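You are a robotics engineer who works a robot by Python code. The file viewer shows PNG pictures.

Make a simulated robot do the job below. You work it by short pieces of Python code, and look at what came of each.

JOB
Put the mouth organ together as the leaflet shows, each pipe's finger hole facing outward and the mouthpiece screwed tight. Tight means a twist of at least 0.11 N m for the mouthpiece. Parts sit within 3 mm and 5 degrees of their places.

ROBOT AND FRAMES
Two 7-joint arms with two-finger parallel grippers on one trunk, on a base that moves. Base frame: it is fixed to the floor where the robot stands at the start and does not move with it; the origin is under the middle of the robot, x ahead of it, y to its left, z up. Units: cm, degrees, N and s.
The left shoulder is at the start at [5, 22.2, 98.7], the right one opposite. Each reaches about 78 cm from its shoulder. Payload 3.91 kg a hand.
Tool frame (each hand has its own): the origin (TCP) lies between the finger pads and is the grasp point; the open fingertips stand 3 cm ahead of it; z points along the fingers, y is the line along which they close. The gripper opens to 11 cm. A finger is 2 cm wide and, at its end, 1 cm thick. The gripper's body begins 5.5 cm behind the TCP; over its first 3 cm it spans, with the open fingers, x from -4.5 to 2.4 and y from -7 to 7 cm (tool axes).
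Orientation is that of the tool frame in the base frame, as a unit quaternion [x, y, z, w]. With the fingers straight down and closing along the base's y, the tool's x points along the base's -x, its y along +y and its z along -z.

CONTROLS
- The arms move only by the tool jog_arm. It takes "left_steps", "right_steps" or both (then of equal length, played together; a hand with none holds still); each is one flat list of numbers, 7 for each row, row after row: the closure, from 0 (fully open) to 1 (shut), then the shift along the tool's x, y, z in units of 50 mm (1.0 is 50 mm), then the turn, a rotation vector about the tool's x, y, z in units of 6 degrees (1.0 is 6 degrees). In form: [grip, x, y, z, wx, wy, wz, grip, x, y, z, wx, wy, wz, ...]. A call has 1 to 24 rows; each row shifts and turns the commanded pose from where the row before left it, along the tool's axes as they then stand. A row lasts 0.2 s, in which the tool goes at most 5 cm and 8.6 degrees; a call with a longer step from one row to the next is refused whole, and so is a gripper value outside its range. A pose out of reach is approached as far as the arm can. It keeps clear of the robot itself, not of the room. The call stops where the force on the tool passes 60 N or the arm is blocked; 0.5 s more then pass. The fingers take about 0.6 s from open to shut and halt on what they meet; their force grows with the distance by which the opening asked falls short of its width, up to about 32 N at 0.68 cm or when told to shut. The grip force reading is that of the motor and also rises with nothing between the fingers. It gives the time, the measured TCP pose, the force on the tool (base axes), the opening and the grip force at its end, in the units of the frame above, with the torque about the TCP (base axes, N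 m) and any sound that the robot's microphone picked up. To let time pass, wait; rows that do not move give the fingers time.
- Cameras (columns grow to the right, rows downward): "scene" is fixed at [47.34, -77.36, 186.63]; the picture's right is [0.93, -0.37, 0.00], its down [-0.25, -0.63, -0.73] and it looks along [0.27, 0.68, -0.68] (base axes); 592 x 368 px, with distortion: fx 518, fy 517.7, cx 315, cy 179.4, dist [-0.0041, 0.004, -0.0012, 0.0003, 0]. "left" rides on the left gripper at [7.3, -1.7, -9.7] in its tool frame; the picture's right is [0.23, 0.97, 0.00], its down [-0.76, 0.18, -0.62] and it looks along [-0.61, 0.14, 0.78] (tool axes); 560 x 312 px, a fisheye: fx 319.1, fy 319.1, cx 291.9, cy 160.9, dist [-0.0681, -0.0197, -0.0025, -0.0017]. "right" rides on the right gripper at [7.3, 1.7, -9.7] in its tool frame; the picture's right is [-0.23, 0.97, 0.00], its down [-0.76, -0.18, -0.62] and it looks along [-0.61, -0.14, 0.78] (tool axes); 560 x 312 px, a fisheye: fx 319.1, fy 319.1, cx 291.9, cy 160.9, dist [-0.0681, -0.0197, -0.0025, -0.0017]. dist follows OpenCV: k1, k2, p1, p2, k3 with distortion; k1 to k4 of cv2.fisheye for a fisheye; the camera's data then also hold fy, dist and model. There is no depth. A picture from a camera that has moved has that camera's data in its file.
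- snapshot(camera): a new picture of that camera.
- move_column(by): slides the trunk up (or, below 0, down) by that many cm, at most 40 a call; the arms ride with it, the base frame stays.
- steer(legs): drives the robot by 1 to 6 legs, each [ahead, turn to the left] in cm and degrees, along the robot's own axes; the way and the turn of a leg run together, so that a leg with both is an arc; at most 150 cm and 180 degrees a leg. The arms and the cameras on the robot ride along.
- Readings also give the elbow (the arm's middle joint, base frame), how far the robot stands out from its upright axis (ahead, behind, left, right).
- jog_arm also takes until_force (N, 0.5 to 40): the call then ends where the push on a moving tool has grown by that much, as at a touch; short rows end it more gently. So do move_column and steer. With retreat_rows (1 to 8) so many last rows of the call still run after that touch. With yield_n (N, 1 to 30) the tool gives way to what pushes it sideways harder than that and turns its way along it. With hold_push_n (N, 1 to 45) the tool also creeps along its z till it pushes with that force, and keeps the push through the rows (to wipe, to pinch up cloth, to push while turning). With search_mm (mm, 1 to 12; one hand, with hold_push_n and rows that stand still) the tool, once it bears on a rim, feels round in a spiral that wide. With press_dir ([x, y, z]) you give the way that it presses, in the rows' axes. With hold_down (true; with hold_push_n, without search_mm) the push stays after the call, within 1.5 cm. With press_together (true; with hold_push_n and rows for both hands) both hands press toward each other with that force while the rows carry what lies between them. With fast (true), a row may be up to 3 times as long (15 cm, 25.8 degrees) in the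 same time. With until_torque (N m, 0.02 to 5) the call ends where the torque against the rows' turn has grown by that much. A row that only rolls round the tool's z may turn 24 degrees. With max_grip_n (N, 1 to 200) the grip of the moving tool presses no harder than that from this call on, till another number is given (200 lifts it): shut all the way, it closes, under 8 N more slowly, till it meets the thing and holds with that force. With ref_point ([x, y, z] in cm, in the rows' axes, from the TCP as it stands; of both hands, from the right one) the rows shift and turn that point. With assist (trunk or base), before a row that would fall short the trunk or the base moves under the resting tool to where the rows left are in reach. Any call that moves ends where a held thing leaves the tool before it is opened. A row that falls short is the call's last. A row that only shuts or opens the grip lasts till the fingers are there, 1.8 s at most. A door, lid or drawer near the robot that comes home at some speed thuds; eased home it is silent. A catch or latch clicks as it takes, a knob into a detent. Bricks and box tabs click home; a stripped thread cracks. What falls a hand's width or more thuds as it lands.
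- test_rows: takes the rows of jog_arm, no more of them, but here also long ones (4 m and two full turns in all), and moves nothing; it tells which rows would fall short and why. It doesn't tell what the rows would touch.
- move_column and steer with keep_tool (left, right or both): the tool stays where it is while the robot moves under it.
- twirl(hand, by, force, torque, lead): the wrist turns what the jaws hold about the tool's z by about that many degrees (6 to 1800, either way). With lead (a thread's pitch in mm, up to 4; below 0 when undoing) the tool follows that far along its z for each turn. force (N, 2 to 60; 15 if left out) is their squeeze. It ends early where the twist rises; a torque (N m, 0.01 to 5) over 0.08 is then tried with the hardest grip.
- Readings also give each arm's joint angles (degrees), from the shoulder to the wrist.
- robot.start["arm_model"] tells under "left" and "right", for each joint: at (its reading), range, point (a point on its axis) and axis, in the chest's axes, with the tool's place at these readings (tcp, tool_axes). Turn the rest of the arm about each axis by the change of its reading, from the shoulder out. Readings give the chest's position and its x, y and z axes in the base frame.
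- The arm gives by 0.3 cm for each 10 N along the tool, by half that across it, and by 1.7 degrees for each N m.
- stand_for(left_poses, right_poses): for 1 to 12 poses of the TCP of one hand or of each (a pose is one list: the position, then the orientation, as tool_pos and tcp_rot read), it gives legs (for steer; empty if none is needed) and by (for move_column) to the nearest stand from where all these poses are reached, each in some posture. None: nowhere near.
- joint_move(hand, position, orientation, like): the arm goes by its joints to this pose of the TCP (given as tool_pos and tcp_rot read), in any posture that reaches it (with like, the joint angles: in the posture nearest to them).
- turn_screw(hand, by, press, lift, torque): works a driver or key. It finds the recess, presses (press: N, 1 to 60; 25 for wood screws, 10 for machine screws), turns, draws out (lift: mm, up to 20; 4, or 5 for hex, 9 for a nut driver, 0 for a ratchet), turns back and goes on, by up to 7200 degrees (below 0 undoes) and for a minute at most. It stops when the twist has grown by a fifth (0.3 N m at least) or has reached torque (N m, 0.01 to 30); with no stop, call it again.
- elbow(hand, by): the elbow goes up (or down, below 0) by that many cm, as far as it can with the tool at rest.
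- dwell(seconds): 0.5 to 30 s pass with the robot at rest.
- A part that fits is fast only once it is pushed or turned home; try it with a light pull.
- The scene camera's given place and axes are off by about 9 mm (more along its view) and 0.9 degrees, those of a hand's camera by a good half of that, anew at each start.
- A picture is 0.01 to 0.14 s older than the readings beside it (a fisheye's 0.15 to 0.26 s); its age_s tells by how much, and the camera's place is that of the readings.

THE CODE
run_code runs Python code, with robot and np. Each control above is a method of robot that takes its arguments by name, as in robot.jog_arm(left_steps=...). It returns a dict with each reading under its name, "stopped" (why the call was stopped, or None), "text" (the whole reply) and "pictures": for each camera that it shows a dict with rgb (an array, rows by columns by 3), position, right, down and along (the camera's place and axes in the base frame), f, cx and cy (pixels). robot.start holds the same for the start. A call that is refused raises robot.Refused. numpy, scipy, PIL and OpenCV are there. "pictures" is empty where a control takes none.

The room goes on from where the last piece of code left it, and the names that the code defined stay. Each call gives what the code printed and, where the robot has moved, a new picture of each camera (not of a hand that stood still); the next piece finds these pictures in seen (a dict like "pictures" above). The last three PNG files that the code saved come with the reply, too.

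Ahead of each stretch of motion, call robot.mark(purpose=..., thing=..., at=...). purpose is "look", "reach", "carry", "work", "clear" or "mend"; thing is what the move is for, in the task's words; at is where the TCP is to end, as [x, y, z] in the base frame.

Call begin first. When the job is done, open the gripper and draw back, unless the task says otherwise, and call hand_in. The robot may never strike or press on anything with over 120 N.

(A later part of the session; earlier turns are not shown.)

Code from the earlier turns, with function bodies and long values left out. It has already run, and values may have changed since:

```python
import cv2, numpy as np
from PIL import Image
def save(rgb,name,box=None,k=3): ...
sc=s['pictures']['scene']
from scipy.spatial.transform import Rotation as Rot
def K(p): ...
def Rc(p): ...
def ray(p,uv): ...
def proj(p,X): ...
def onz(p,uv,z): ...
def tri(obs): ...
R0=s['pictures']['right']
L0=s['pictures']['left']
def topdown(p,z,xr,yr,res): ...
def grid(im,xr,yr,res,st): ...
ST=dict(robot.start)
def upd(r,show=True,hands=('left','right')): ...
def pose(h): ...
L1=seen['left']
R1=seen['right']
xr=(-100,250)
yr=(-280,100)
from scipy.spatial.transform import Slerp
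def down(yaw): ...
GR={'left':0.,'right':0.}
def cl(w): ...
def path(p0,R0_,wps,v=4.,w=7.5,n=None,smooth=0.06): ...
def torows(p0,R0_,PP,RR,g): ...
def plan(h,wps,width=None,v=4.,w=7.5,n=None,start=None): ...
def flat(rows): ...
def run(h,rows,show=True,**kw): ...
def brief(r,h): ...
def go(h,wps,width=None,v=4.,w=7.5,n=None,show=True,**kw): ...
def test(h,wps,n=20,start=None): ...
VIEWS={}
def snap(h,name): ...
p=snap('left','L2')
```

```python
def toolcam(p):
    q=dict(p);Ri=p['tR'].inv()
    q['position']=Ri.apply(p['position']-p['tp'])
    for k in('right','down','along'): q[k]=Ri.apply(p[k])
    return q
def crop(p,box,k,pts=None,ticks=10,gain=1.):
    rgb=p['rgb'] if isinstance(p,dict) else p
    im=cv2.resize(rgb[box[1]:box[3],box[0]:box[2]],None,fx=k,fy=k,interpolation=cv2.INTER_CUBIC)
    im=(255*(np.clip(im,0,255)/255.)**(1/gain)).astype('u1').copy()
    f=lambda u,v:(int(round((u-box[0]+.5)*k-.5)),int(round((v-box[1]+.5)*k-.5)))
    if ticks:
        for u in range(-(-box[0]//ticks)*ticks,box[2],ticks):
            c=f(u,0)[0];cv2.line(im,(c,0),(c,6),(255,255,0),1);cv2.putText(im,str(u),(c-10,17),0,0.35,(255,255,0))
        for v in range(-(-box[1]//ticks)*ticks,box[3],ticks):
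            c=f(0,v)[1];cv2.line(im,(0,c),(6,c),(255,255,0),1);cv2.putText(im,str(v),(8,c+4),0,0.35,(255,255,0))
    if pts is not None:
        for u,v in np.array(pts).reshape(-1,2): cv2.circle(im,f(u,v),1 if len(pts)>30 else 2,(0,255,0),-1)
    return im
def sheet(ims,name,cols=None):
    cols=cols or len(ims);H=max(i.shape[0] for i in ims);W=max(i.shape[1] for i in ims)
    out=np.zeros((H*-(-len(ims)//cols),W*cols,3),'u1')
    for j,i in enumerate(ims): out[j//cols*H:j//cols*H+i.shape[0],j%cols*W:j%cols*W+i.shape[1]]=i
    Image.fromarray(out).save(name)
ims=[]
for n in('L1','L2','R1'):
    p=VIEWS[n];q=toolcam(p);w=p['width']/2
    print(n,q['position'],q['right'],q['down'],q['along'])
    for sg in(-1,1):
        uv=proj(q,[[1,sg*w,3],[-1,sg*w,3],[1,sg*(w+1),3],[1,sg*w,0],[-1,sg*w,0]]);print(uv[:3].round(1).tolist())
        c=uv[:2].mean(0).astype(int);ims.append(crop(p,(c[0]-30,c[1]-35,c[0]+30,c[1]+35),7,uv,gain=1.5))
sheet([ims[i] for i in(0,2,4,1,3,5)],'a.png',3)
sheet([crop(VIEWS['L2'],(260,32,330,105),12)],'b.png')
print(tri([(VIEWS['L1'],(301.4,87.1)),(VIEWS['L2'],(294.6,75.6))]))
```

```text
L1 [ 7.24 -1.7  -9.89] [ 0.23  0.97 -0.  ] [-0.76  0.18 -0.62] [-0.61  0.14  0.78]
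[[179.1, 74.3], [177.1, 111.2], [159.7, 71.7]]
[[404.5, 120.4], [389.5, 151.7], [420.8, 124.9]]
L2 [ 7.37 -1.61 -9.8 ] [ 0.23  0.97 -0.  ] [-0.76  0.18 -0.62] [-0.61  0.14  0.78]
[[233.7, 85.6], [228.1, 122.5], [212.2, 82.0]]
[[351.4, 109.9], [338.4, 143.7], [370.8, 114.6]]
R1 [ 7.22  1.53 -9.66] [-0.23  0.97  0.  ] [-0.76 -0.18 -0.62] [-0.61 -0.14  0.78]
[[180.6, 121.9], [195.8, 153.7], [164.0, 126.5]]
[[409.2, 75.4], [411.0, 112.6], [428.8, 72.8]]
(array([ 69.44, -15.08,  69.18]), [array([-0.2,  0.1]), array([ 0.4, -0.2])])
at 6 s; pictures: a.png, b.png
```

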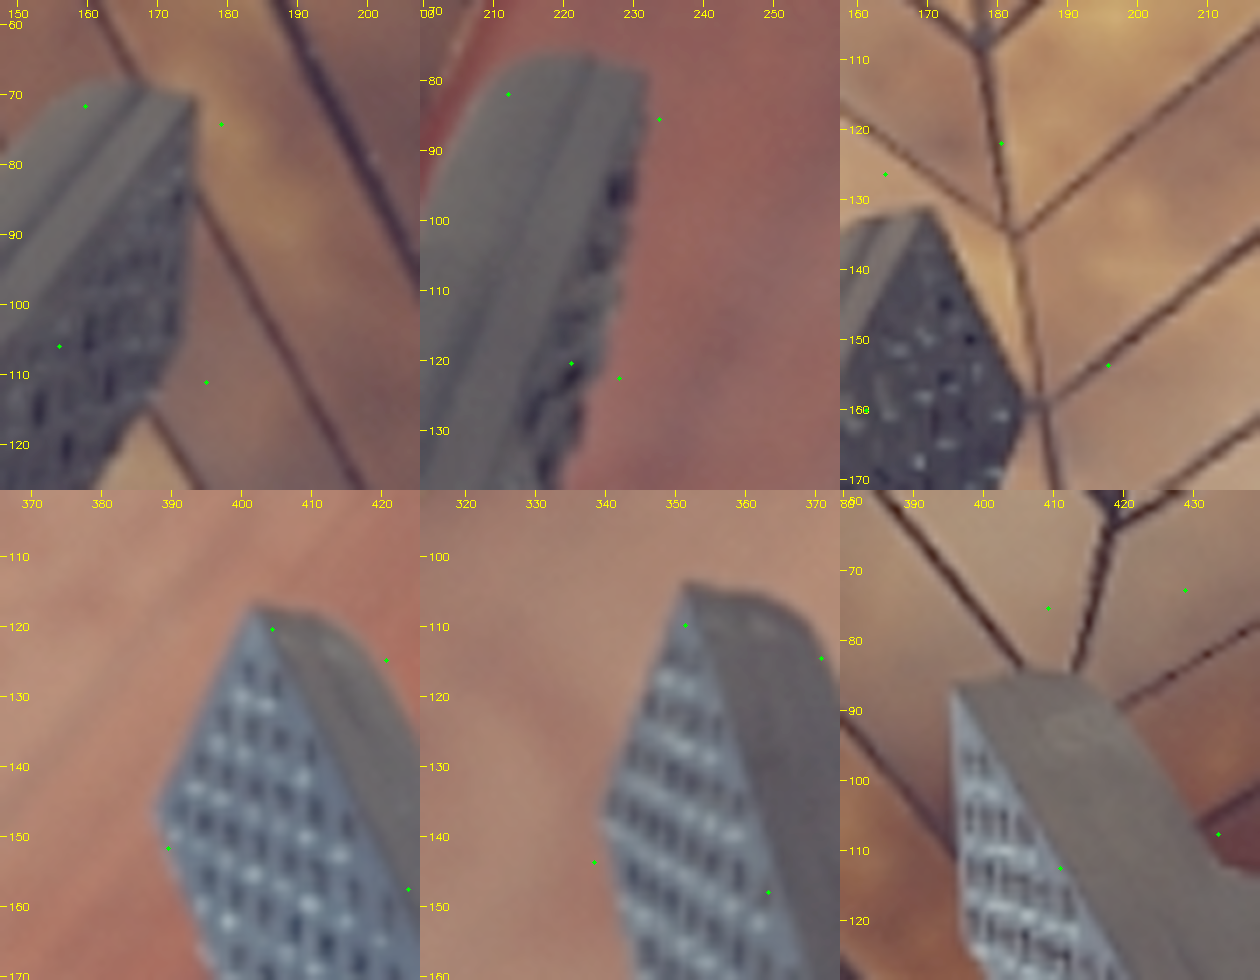

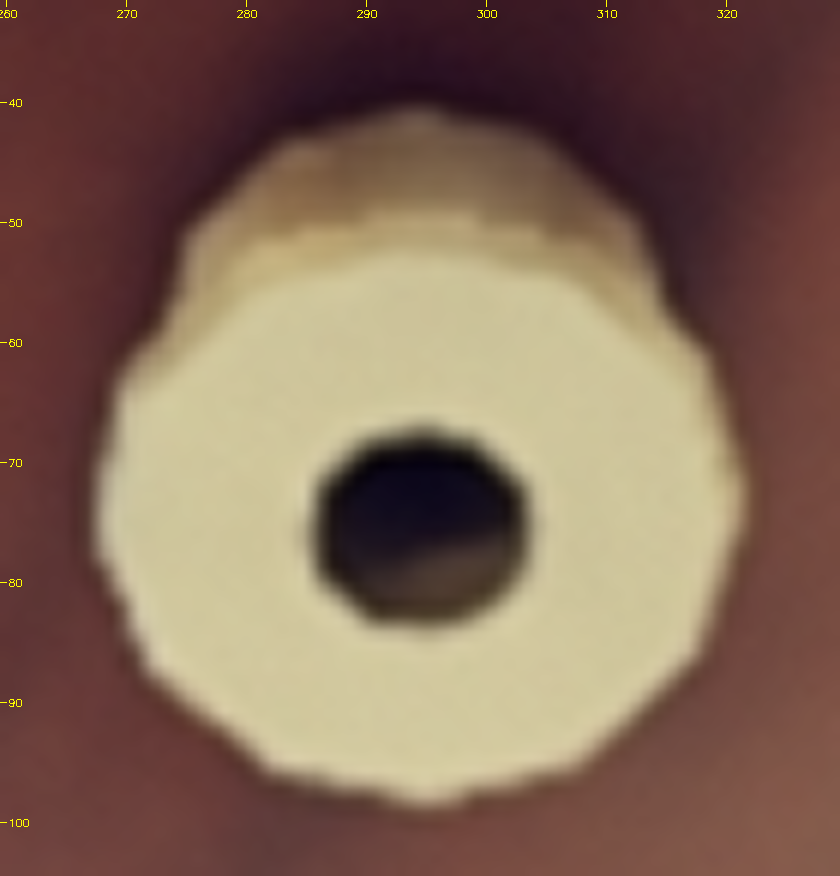

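```python
from scipy.optimize import least_squares
NOM={}
for h,n,y in(('left','L1',-1.7),('right','R1',1.7)):
    q=toolcam(VIEWS[n]);NOM[h]=(np.array([7.3,y,-9.73]),Rot.from_matrix(Rc(q)))
    print(h,Rc(q).round(4).tolist())
def mk(p,pos,R):
    q=dict(p);M=R.as_matrix();q['position']=np.array(pos);q['right'],q['down'],q['along']=M.T;return q
CAL={'left':np.zeros(6),'right':np.zeros(6)}
def tcam(h,c=None):
    c=CAL[h] if c is None else c
    return mk(VIEWS['L1'],NOM[h][0]+c[:3],Rot.from_rotvec(np.radians(c[3:6]))*NOM[h][1])
def tcp_of(p,h=None):
    h=h or p['hand'];R=Rot.from_matrix(Rc(p))*NOM[h][1].inv();return p['position']-R.apply(NOM[h][0]),R
def cam(p,c=None,h=None):
    if isinstance(p,str): p=VIEWS[p]
    h=h or p['hand'];c=CAL[h] if c is None else c;t,R=tcp_of(p,h)
    return mk(p,t+R.apply(NOM[h][0]+c[:3]),R*Rot.from_rotvec(np.radians(c[3:6]))*NOM[h][1])
FING={'left':[((1,-5.5,3),(175.8,70.5)),((-1,-5.5,3),(173.3,106)),((1,5.5,3),(402,116.3)),((-1,5.5,3),(387.3,146.5)),((1,-2.75,3),(232.3,79)),((1,2.75,3),(351.2,103.2)),((-1,2.75,3),(338.8,136.5))],
'right':[((1,-5.5,3),(170.5,131)),((-1,-5.5,3),(184,160.5)),((1,5.5,3),(395.3,86)),((-1,5.5,3),(397,122))]}
for h in FING:
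    X=np.array([a for a,b in FING[h]]);U=np.array([b for a,b in FING[h]])
    f=lambda c:np.r_[(proj(tcam(h,c),X)-U).ravel()/.7,c[:3]/.3,c[3:]/.3]
    o=least_squares(f,np.zeros(6));CAL[h]=o.x;print(h,o.x,o.fun)
top=np.array([(294,52.3),(307.5,55),(318,62.5),(321.6,73),(317.5,86),(308,95.3),(295,98.8),(282,95.8),(271.5,87),(267.2,75.5),(270.5,64),(280.5,56)])
c1,c2=cam('L1'),cam('L2')
for z in(75.5,76,76.5,77):
    P=onz(c2,top,z);m=P.mean(0);print(z,m,'R',np.linalg.norm(P-m,axis=1).mean(),onz(c1,(301.4,87.1),z),'R1',np.linalg.norm(onz(c1,(287.7,86.5),z)-onz(c1,(314.7,86.5),z))/2, onz(cam(R0,h='right'),(277.2,186.5),z))
print(np.degrees(np.arctan2((P-m)[:,1],(P-m)[:,0]))%30)
bot=np.array([(275,51),(283,43.3),(294.3,40.3),(305.3,43),(312.7,50)])
for z in(72.5,73,73.5,74):
    P=onz(c2,bot,z);o=least_squares(lambda a:np.linalg.norm(P[:,:2]-a[:2],axis=1)-a[2],[67,-13,1]);print(z,o.x)
print(tcp_of(VIEWS['L2'])[0])
```

```text
left [[0.2264, -0.7623, -0.6064], [0.9741, 0.176, 0.1424], [-0.0019, -0.6229, 0.7823]]
right [[-0.2269, -0.7621, -0.6064], [0.9739, -0.1774, -0.1414], [0.0002, -0.6227, 0.7824]]
left [-0.2   0.19 -0.18 -0.08 -0.21  0.05] [-0.43 -0.85  0.42  1.37  0.17 -0.87 -0.05  1.31  1.08 -0.59 -0.31 -0.79 -0.87  0.72 -0.67  0.64 -0.61 -0.27 -0.69  0.18]
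right [ 0.26  0.53  0.13  0.02  0.03 -0.44] [-1.   -0.51  1.53  1.04 -0.4  -0.85  0.2   0.27  0.86  1.77  0.43  0.08  0.1  -1.47]
75.5 [ 67.97 -13.29  75.5 ] R 1.5405460989044533 [ 67.8  -13.18  75.5 ] R1 1.5581411543642236 [ 68.48 -13.41  75.5 ]
76 [ 67.83 -13.13  76.  ] R 1.4956651342907845 [ 67.63 -13.01  76.  ] R1 1.534817446030682 [ 68.03 -13.27  76.  ]
76.5 [ 67.69 -12.97  76.5 ] R 1.4507841696771158 [ 67.46 -12.84  76.5 ] R1 1.5114937376971402 [ 67.59 -13.14  76.5 ]
77 [ 67.54 -12.81  77.  ] R 1.4059032050634475 [ 67.3  -12.66  77.  ] R1 1.488170029363594 [ 67.14 -13.    77.  ]
[11.53 10.76 12.12 16.39 13.59 12.1  11.79 11.71  9.59 10.32 12.23 13.22]
72.5 [ 68.09 -13.41   1.44]
73 [ 67.96 -13.27   1.4 ]
73.5 [ 67.84 -13.13   1.37]
74 [ 67.71 -12.99   1.33]
[ 67.65 -13.39  82.75]
at 6 s; pictures: none, as the robot has not moved
```

```python
robot.mark(purpose='reach',thing='mouthpiece',at=[67.85,-13.17,77.1])
t,R=tcp_of(VIEWS['L2'])
r=run('left',plan('left',[([67.85,-13.17,77.1],None)],width=4.5,v=2,start=(t,R)),until_force=5)
p=snap('left','L3');print(tcp_of(p)[0]);sheet([crop(p,(230,85,340,190),8)],'a.png')
```

```text
time: 8.4
left_tool_pos: [67.7, -13.12, 76.94]
left_tcp_rot: [0.522, 0.853, 0.0, -0.001]
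left_ft_force: [0.3, -1.0, -0.2]
left_ft_torque: [-0.01, 0.02, 0.01]
left_grip_width: 4.49
left_grip_force: 0.0
left_joint angles: [14.6, 102.7, -32.0, 95.1, 101.3, -72.3, -1.8]
left_elbow: [52.63, 9.93, 104.38]
left joints allow a turn about the tool's z of: [170.0, -210.0]
robot x, y, heading: [4.7, -8.73, -63.1]
chest position: [4.53, -8.79, 98.61]
[ 67.91 -13.21  77.22]
at 8 s; pictures: scene, left, a.png
```

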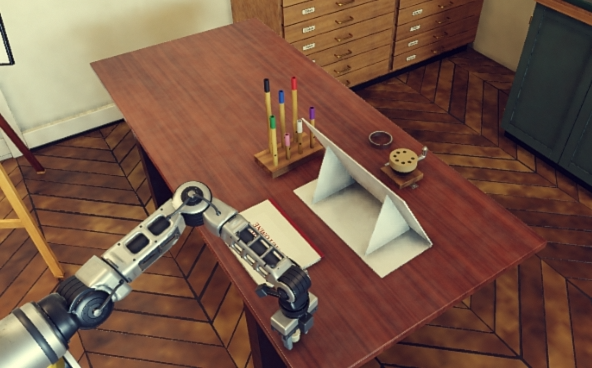

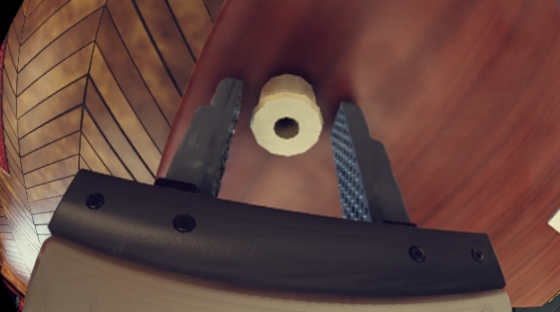

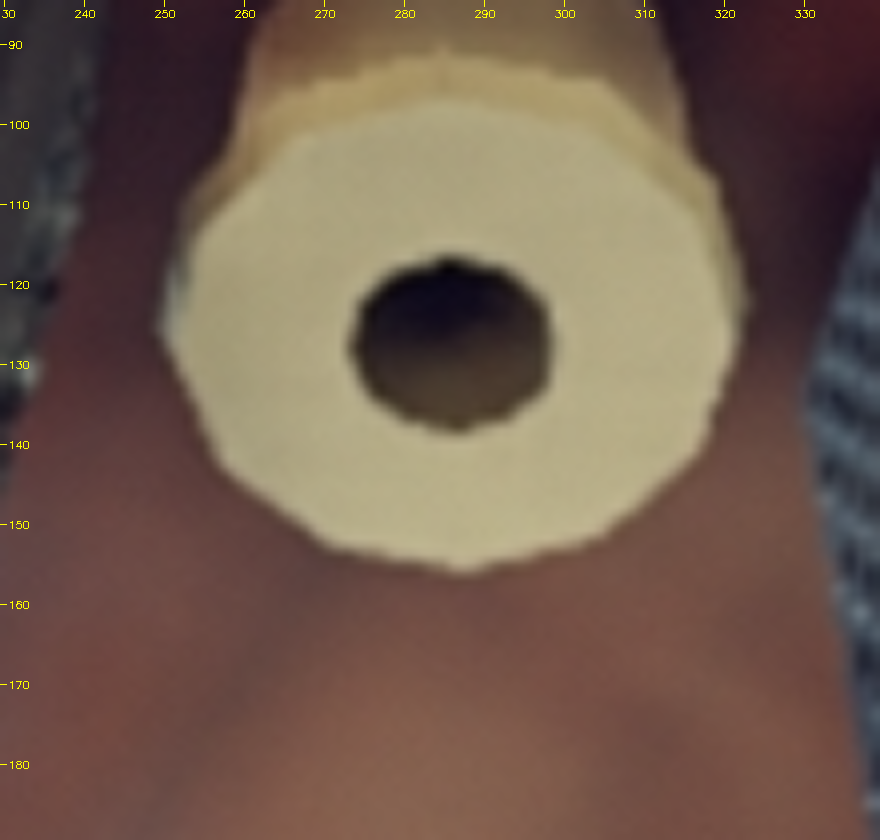

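```python
X,e=tri([(cam('L2'),(294.6,75.6)),(cam('L3'),(286,127.5)),(cam('L1'),(301.4,87.1))]);print(X,e)
t,R=tcp_of(VIEWS['L3']);print(R.inv().apply(X-t))
top3=np.array([(285,97),(303.3,100.3),(316.5,110.5),(321.5,125),(317.3,140.5),(304.5,151.8),(287.3,156.3),(270,152.8),(256.8,142.3),(251.3,127),(255,112),(267.5,101)])
P=onz(cam('L3'),top3,X[2]);print(P.mean(0),np.linalg.norm(P-P.mean(0),axis=1).mean())
sheet([crop(VIEWS['L3'],(230,65,340,170),8)],'a.png')
```

```text
[ 67.64 -12.98  76.33] [array([-0.9, -1.8]), array([ 0.4, -0.8]), array([0.3, 1.2])]
[ 0.32 -0.14  0.89]
[ 67.65 -13.    76.33] 1.42760443327205
at 8 s; pictures: a.png
```

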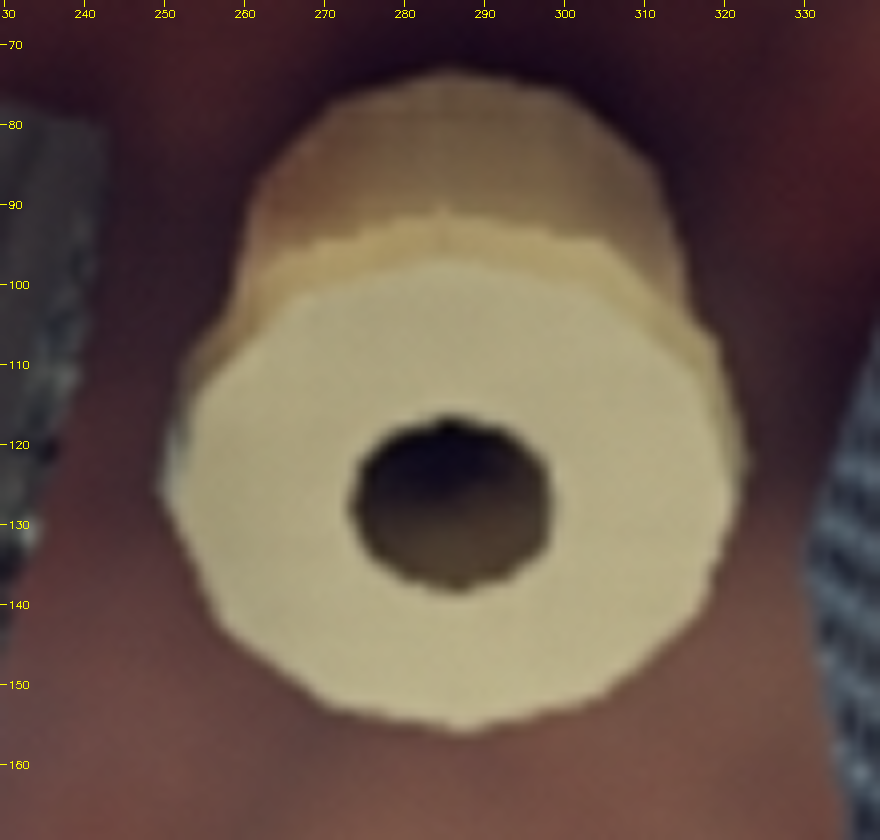

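```python
print(tri([(cam('L2'),(294.6,75.6)),(cam('L3'),(286,127.5))]))
robot.mark(purpose='reach',thing='mouthpiece',at=[67.75,-13.1,77.2])
r=run('left',[[cl(3.6),.15/5,-.12/5,0,0,0,0],[1,0,0,0,0,0,0]],max_grip_n=20)
p=snap('left','L4');print(tcp_of(p)[0]);sheet([crop(p,(230,65,340,170),8)],'a.png')
```

```text
(array([ 67.8 , -13.15,  76.05]), [array([-0.7, -0.1]), array([1. , 0.2])])
time: 9.5
left_tool_pos: [67.62, -13.23, 77.11]
left_tcp_rot: [0.521, 0.854, 0.0, 0.0]
left_ft_force: [0.6, -0.5, 1.4]
left_ft_torque: [-0.04, -0.02, -0.01]
left_grip_width: 2.65
left_grip_force: 18.8
left_joint angles: [14.8, 103.1, -32.6, 95.5, 101.5, -71.8, -1.6]
left_elbow: [52.54, 10.22, 104.31]
left joints allow a turn about the tool's z of: [170.0, -210.0]
robot x, y, heading: [4.7, -8.73, -63.1]
chest position: [4.54, -8.8, 98.61]
[ 67.73 -13.19  77.02]
at 10 s; pictures: scene, left, a.png
```

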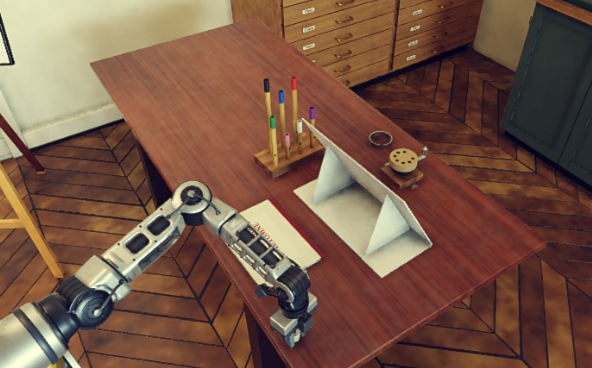

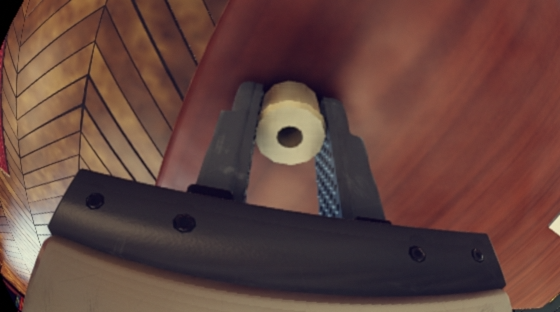

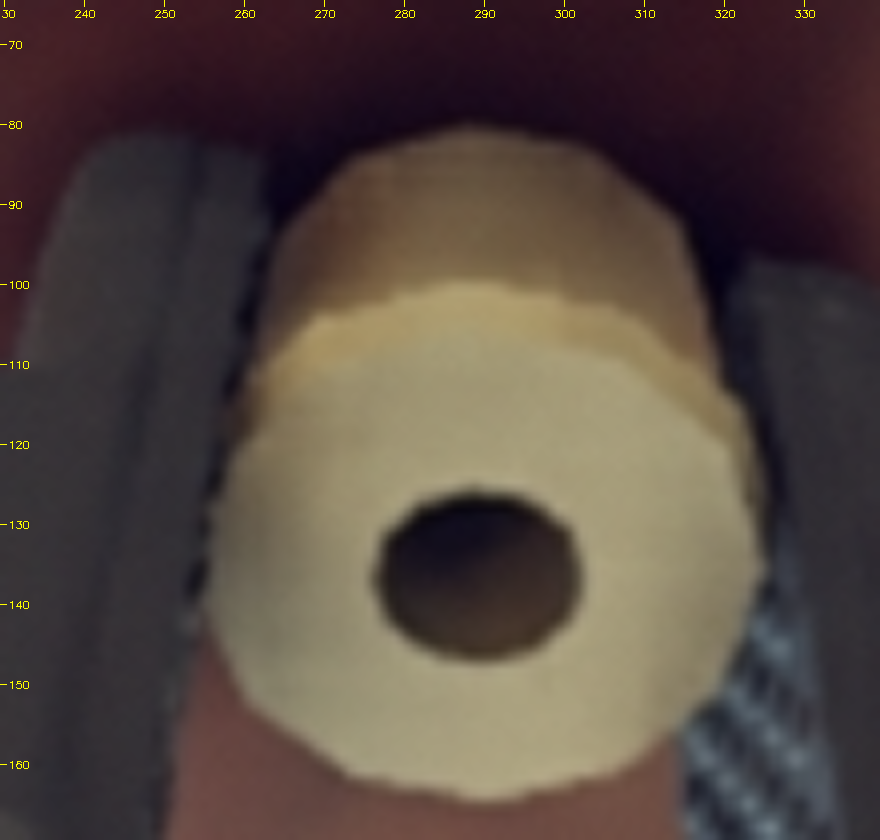

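```python
def rob(p):
    x,y,h=ST['robot x, y, heading'];return Rot.from_euler('z',h,degrees=True).apply(p)+[x,y,0]
def tilt(yaw,pitch,roll=0):  # pitch 0 = fingers down, 90 = level toward yaw
    return Rot.from_euler('z',yaw,degrees=True)*Rot.from_euler('y',-pitch,degrees=True)*Rot.from_quat([0,1,0,0])*Rot.from_euler('z',roll,degrees=True)
def both(lw,rw,lwid=None,rwid=None,dry=False,**kw):
    n=max(len(plan('left',lw)),len(plan('right',rw)))
    a=plan('left',lw,lwid,n=n);b=plan('right',rw,rwid,n=n)
    if dry: r=robot.test_rows(left_steps=flat(a),right_steps=flat(b));print(r['text']);return r
    GR['left']=a[-1][0];GR['right']=b[-1][0]
    return upd(robot.jog_arm(left_steps=flat(a),right_steps=flat(b),**kw))
lw=[([67.7,-13.2,84],None),(rob([36,26,95]),down(-63))];rw=[(rob([42,-12,97]),tilt(-53,35))]
r=both(lw,rw,dry=True)
if 'every row' in r['text']:
    robot.mark(purpose='carry',thing='mouthpiece',at=list(lw[-1][0]))
    both(lw,rw)
    p=snap('right','R2');save(p['rgb'][::-1,::-1],'a.png',None,2.5)
```

```text
every row is in reach
time: 12.2
left_tool_pos: [43.93, -28.99, 94.93]
left_tcp_rot: [0.525, 0.851, -0.001, 0.002]
left_ft_force: [0.6, 0.1, -0.8]
left_ft_torque: [-0.02, -0.02, -0.02]
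left_grip_width: 2.65
left_grip_force: 17.7
left_joint angles: [-17.3, 133.8, 30.0, 115.7, 130.2, -77.8, 39.3]
left_elbow: [48.67, -0.89, 118.75]
right_tool_pos: [13.08, -51.73, 96.96]
right_tcp_rot: [0.425, 0.853, -0.134, 0.27]
right_ft_force: [-0.4, -0.3, -1.3]
right_ft_torque: [0.02, -0.02, 0.0]
right_grip_width: 10.99
right_grip_force: 0.1
right_joint angles: [107.6, 44.1, -78.9, 124.4, -99.5, 90.5, -109.4]
right_elbow: [-20.45, -51.51, 105.89]
left joints allow a turn about the tool's z of: [220.0, -140.0]
right joints allow a turn about the tool's z of: [290.0, -60.0]
trunk travel left (down, up): [-22.9, 25.4]
robot x, y, heading: [4.7, -8.73, -63.1]
stands out: [45.6, 29.3, 50.5, 47.8]
chest position: [4.56, -8.8, 98.67]
chest axes: [[0.4555, -0.8902, -0.0001], [0.8902, 0.4555, -0.0002], [0.0003, 0.0, 1.0]]
at 12 s; pictures: scene, right, left, a.png
```

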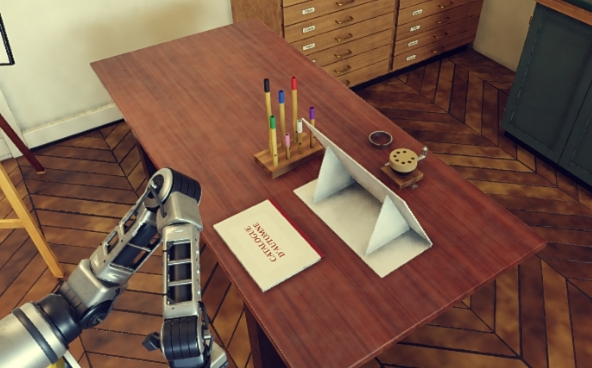

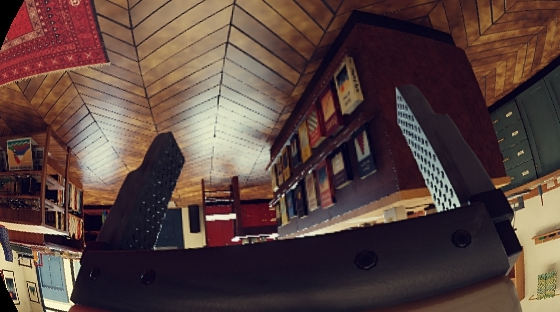

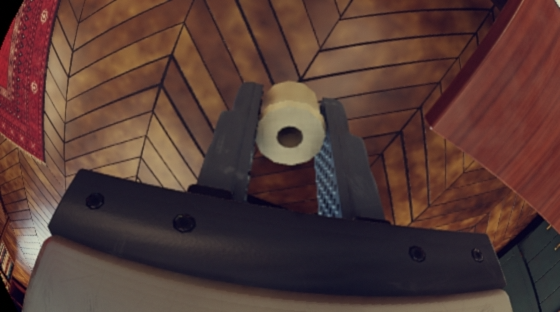

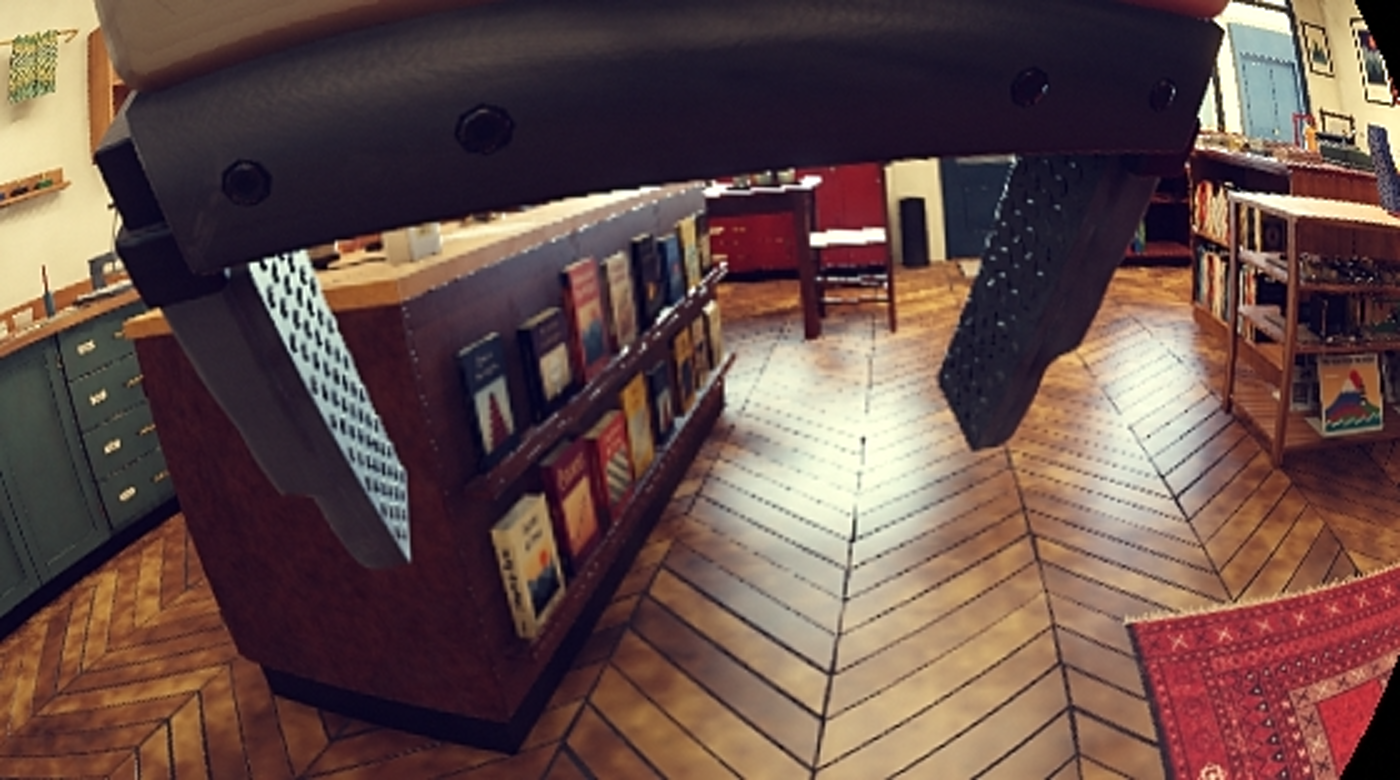

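```python
TH=11.6;RT=Rot.from_euler('z',TH,degrees=True)
uv_=lambda X:RT.inv().apply(X)
xy_=lambda X:RT.apply(X)
c=cam('R2');fl=lambda a,b:(559-a/2.5,311-b/2.5)
for n,ab in dict(p1=(515,752),p2=(272,693),cab1=(2,640),cab2=(178,512),far=(724,412)).items(): print(n,uv_(onz(c,fl(*ab),0)))
for n,ab in dict(b1=(508,722),b2=(243,657)).items(): print(n,uv_(onz(c,fl(*ab),9)))
c0=cam(R0,h='right')
X,e=tri([(c,fl(402,285)),(c0,(23,289))]);print(uv_(X),e)
X,e=tri([(c,fl(402,304)),(c0,(25,281))]);print(uv_(X),e)
X,e=tri([(c,fl(515,752)),(c0,(97,145))]);print(uv_(X),e)
print('table corner',uv_(onz(cam(seen['left'],h='left'),(431,129),73.3)),uv_(onz(cam('L1'),(223,141),73.3)),uv_(onz(sc,(547,241),73.3)))
print('robot',uv_(rob([0,0,0])),ST['robot x, y, heading'][2]-TH)
for n,(uv,z) in dict(chest=((403,156.5),81),stub=((425,148),83),ring=((380.5,138),75),rack=((287,151),76),st3=((432.5,245),73.3),sttop=((302,118),99),sttop2=((404,201),99)).items(): print(n,uv_(onz(sc,uv,z)))
```

```text
p1 [  66.21 -132.33    0.  ]
p2 [ 130.49 -132.18    0.  ]
cab1 [ 256.78 -101.04    0.  ]
cab2 [ 255.47 -208.86    0.  ]
far [  62.69 -309.72    0.  ]
b1 [  64.8  -131.47    9.  ]
b2 [ 135.88 -132.45    9.  ]
[  66.7  -136.32   86.56] [array([0.1, 2.2]), array([ 0.5, -1.5])]
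[  66.14 -134.51   83.43] [array([0. , 0.5]), array([ 0.1, -0.3])]
[  66.77 -133.07   -0.93] [array([-0. , -0.1]), array([-0.1,  0.1])]
table corner [ 59.16 -40.28  73.3 ] [ 58.77 -39.67  73.3 ] [139.04 -41.13  73.3 ]
robot [ 2.85 -9.5   0.  ] -74.7
chest [122.39   3.59  81.  ]
stub [129.14   1.27  83.  ]
ring [127.55  20.53  75.  ]
rack [96.21 31.25 76.  ]
st3 [110.75 -24.26  73.3 ]
sttop [93.79 17.29 99.  ]
sttop2 [ 96.29 -24.26  99.  ]
at 12 s; pictures: none, as the robot has not moved
```

```python
robot.mark(purpose='carry',thing='mouthpiece',at=list(xy_([160,-4,95])))
r=upd(robot.steer(legs=[[40.8,0],[45*np.radians(74.7),74.7],[86,0],[43*np.pi/2,90]]))
print('robot',uv_(rob([0,0,0])),ST['robot x, y, heading'][2]-TH)
```

```text
time: 25.9
left_tool_pos: [156.47, 31.29, 94.7]
left_tcp_rot: [0.77, -0.638, 0.001, 0.003]
left_ft_force: [0.0, 0.3, 0.0]
left_ft_torque: [0.0, -0.02, 0.02]
left_grip_width: 2.66
left_grip_force: 18.7
left_joint angles: [-17.6, 134.0, 30.0, 115.4, 130.5, -78.1, 39.1]
left_elbow: [143.91, 5.67, 118.6]
right_tool_pos: [192.51, 44.51, 97.0]
right_tcp_rot: [0.785, -0.541, -0.248, -0.171]
right_ft_force: [-0.3, -0.5, 0.5]
right_ft_torque: [0.0, 0.0, -0.02]
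right_grip_width: 10.99
right_grip_force: 0.0
right_joint angles: [107.6, 44.2, -78.9, 124.5, -99.5, 90.5, -109.5]
right_elbow: [224.67, 34.78, 106.04]
trunk travel left (down, up): [-22.9, 25.3]
robot x, y, heading: [189.13, 1.17, 101.1]
stands out: [45.6, 29.3, 50.4, 47.9]
chest position: [188.79, 1.01, 98.68]
chest axes: [[-0.1919, 0.9814, 0.0001], [-0.9814, -0.1919, 0.0], [0.0, -0.0001, 1.0]]
cut short: leg 2, 4
robot [185.5  -36.88   0.  ] 89.5
at 26 s; pictures: scene, right, left
```

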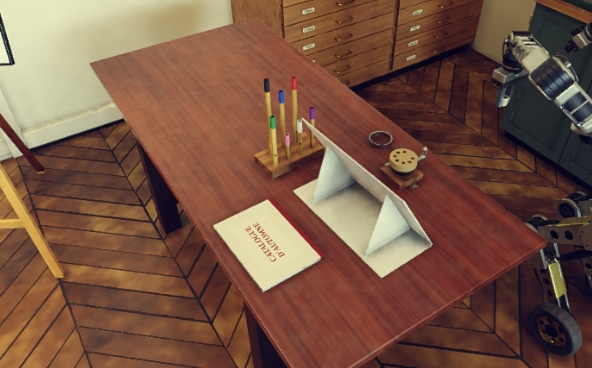

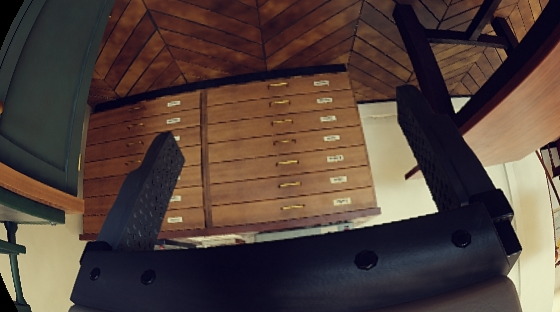

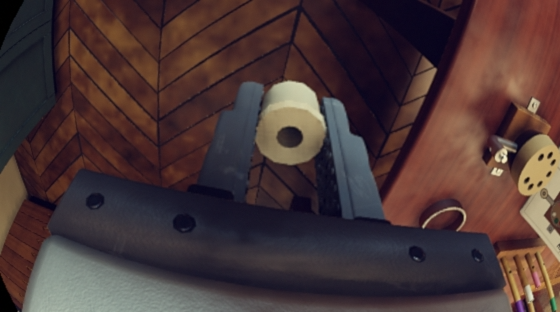

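```python
p=snap('left','L5');snap('right','R3')
X,e=tri([(cam('L5'),(501,157)),(sc,(425,148))]);print(uv_(X),e)
X,e=tri([(cam('L5'),(539,171)),(sc,(403,156.5))]);print(uv_(X),e)
print('leg',uv_(onz(cam('R3'),(395,8),0)),uv_(onz(cam('R3'),(412,6),0)))
sheet([crop(p,(400,70,560,312),5,gain=1.3)],'a.png');sheet([crop(seen['scene'],(480,10,592,368),3,gain=1.4)],'b.png')
```

```text
[132.35   4.74  79.93] [array([ 0.4, -5.8]), array([-1.2, -1.8])]
[123.06   4.8   80.53] [array([ 0.3, -4.5]), array([-1. , -1.7])]
leg [137.43  96.77   0.  ] [128.67  94.73   0.  ]
at 26 s; pictures: a.png, b.png
```

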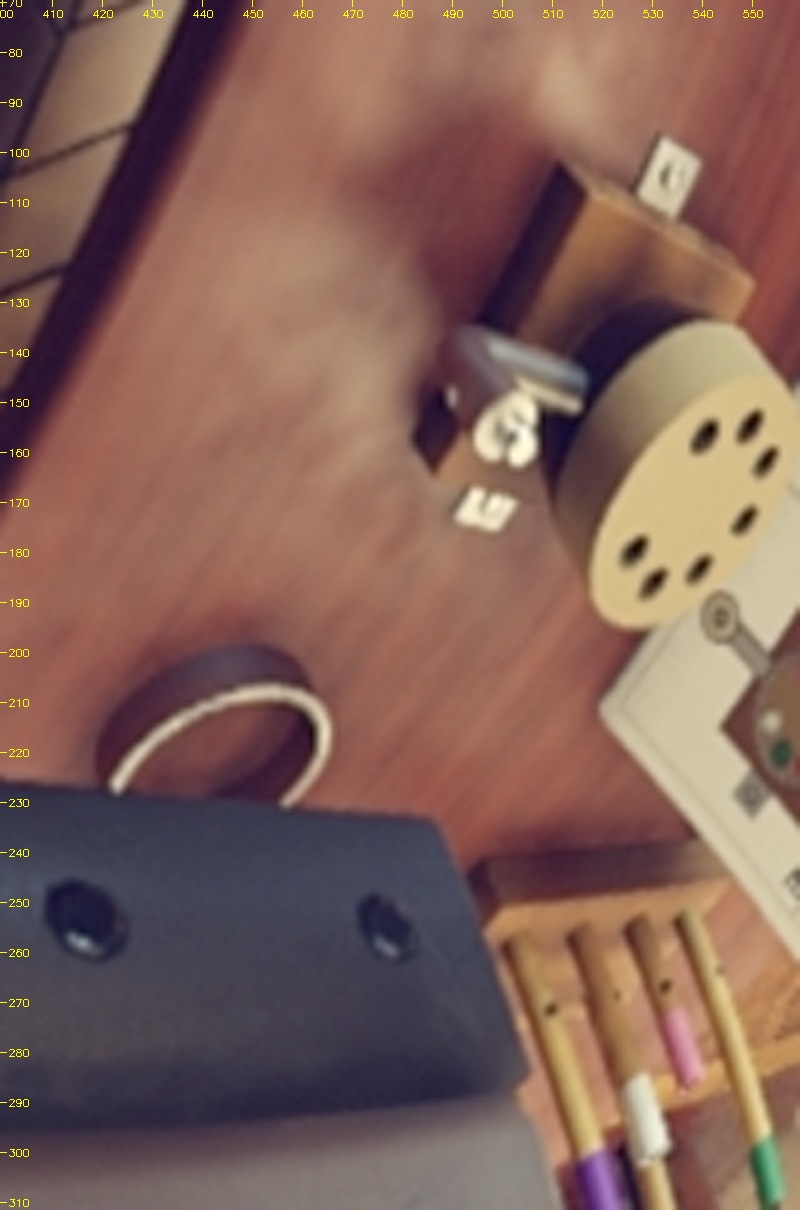

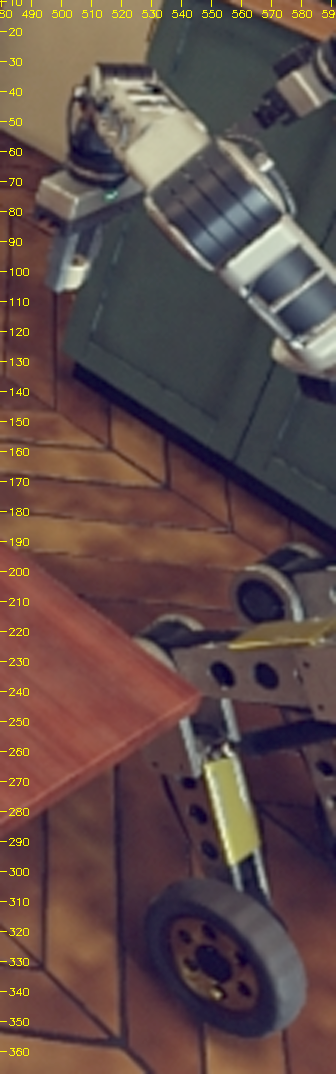

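```python
r0=uv_(rob([0,0,0]))
for n,uv in dict(wheel=(551,330),kl=(533,224),kr=(565,209)).items():
    print(n,[ (uv_(onz(sc,uv,z))-r0).round(0).tolist() for z in(10,20,30,40,50,60)])
print(uv_(onz(cam(R0,h='right'),[(341,12),(361,5)],0)))
print(uv_(onz(cam(L0,h='left'),[(157,53),(175,51),(177,70),(417,60),(435,62)],0)))
```

```text
wheel [[-21.0, -10.0, 10.0], [-29.0, -12.0, 20.0], [-36.0, -14.0, 30.0], [-44.0, -16.0, 40.0], [-51.0, -18.0, 50.0], [-59.0, -21.0, 60.0]]
kl [[17.0, 31.0, 10.0], [7.0, 26.0, 20.0], [-2.0, 22.0, 30.0], [-12.0, 17.0, 40.0], [-22.0, 13.0, 50.0], [-32.0, 8.0, 60.0]]
kr [[37.0, 29.0, 10.0], [26.0, 24.0, 20.0], [16.0, 20.0, 30.0], [5.0, 16.0, 40.0], [-6.0, 11.0, 50.0], [-17.0, 7.0, 60.0]]
[[63.17 -5.5   0.  ]
 [63.11  2.12  0.  ]]
[[ 63.24  -5.31   0.  ]
 [ 63.12   2.43   0.  ]
 [ 71.12   2.29   0.  ]
 [ 64.07  93.98   0.  ]
 [ 63.77 102.06   0.  ]]
at 26 s; pictures: none, as the robot has not moved
```

```python
robot.mark(purpose='carry',thing='mouthpiece',at=list(xy_([134,-9,95])))
r=upd(robot.steer(legs=[[38,0],[15*np.pi/2,90.5]]))
print('robot',uv_(rob([0,0,0])),ST['robot x, y, heading'][2]-TH)
snap('left','L6');p=snap('right','R4');save(p['rgb'][::-1,::-1],'a.png',None,2.5)
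```

```text
time: 32.3
left_tool_pos: [134.06, 16.95, 94.74]
left_tcp_rot: [0.995, 0.1, 0.003, 0.001]
left_ft_force: [-0.4, -0.2, 0.6]
left_ft_torque: [0.02, 0.02, 0.01]
left_grip_width: 2.66
left_grip_force: 18.7
left_joint angles: [-17.5, 134.0, 29.9, 115.4, 130.5, -78.1, 39.1]
left_elbow: [159.84, 5.2, 118.35]
right_tool_pos: [120.37, 53.01, 96.93]
right_tcp_rot: [0.937, 0.18, -0.295, 0.057]
right_ft_force: [0.0, -0.8, 0.5]
right_ft_torque: [-0.03, -0.02, -0.03]
right_grip_width: 10.99
right_grip_force: 0.0
right_joint angles: [107.5, 44.2, -78.9, 124.5, -99.5, 90.6, -109.5]
right_elbow: [129.65, 85.0, 105.68]
trunk travel left (down, up): [-22.9, 25.3]
robot x, y, heading: [163.43, 50.31, -168.1]
stands out: [45.6, 29.3, 50.4, 47.9]
chest position: [163.94, 49.86, 98.76]
chest axes: [[-0.9789, -0.2043, 0.0001], [0.2043, -0.9789, 0.0], [0.0001, 0.0, 1.0]]
cut short: leg 2
robot [170.21  16.42   0.  ] -179.7
at 32 s; pictures: scene, right, left, a.png
```

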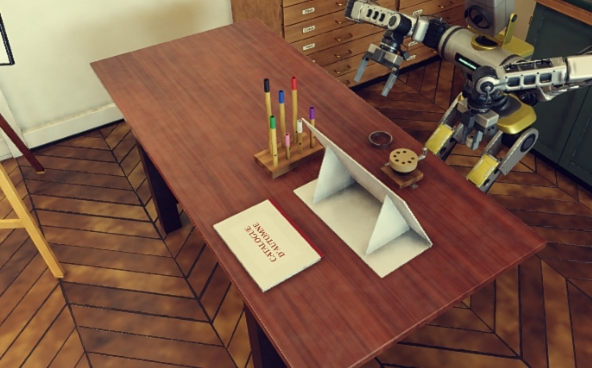

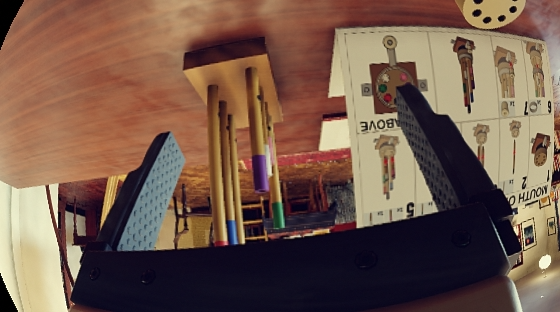

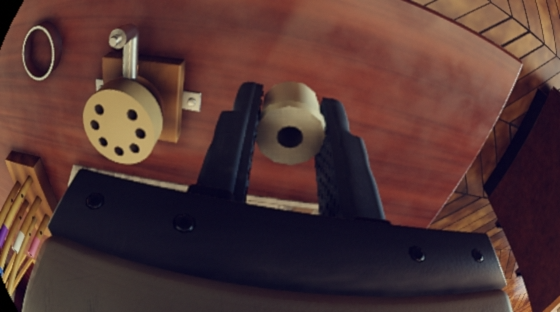

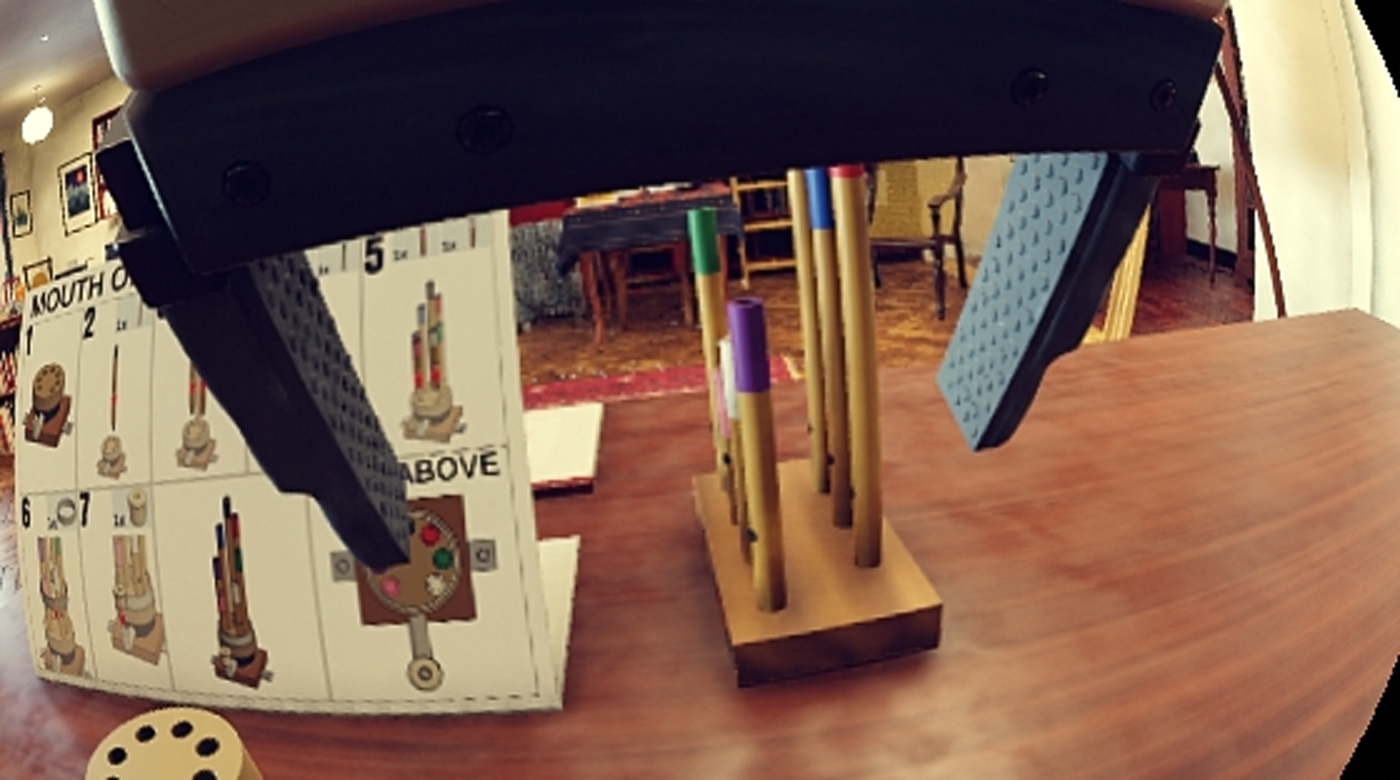

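```python
c=cam('R4')
X1,e=tri([(c,fl(507,211)),(sc,(302.5,118))]);print('top right',uv_(X1),e)
X2=onz(c,fl(561,711),73.5);print('bot right',uv_(X2))
X3=onz(c,fl(38,677),73.5);print('bot left',uv_(X3))
print(uv_(onz(cam('L6'),(73,165),73.5)))
print('cam',uv_(c['position']))
def rect(p,O,A,B,res=30):
    la,lb=np.linalg.norm(A),np.linalg.norm(B)
    a,b=np.meshgrid(np.arange(-.02,1.02,1/(la*res)),np.arange(1.04,-.02,-1/(lb*res)))
    P=O+a.reshape(-1,1)*A+b.reshape(-1,1)*B;uv=proj(p,P)
    return cv2.remap(p['rgb'],uv[:,0].reshape(a.shape).astype('f4'),uv[:,1].reshape(a.shape).astype('f4'),cv2.INTER_CUBIC)
LF=(X3,X2-X3,X1-X2)
sheet([rect(c,*LF)],'a.png')
def vcam(h,t,R):
    q=tcam(h);q=mk(VIEWS['R1' if h=='right' else 'L6'],np.array(t)+R.apply(q['position']),R*Rot.from_matrix(Rc(q)));return q
ims=[]
for t,yaw,pit,ro in(([116,1,100],180,38,0),([116,1,100],187,38,10),([116,1,100],173,38,-10),([118,2,100],190,40,0)):
    q=vcam('right',xy_(t),tilt(yaw+TH,pit,ro));print(uv_(q['position']));ims.append(rect(q,*LF,res=12))
sheet(ims,'b.png',2)
sheet([crop(seen['scene'],(340,0,592,200),4,gain=1.3)],'c.png')
```

```text
top right [94.74 18.31 97.75] [array([-1. ,  1.3]), array([0.5, 0.7])]
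bot right [109.06  18.78  73.5 ]
bot left [110.4  -24.22  73.5 ]
[109.02  19.59  73.5 ]
cam [140.36  27.52 100.45]
[127.87  -1.23 102.91]
[127.81  -1.09 103.22]
[127.88  -1.35 102.75]
[130.17   1.88 102.5 ]
at 32 s; pictures: a.png, b.png, c.png
```

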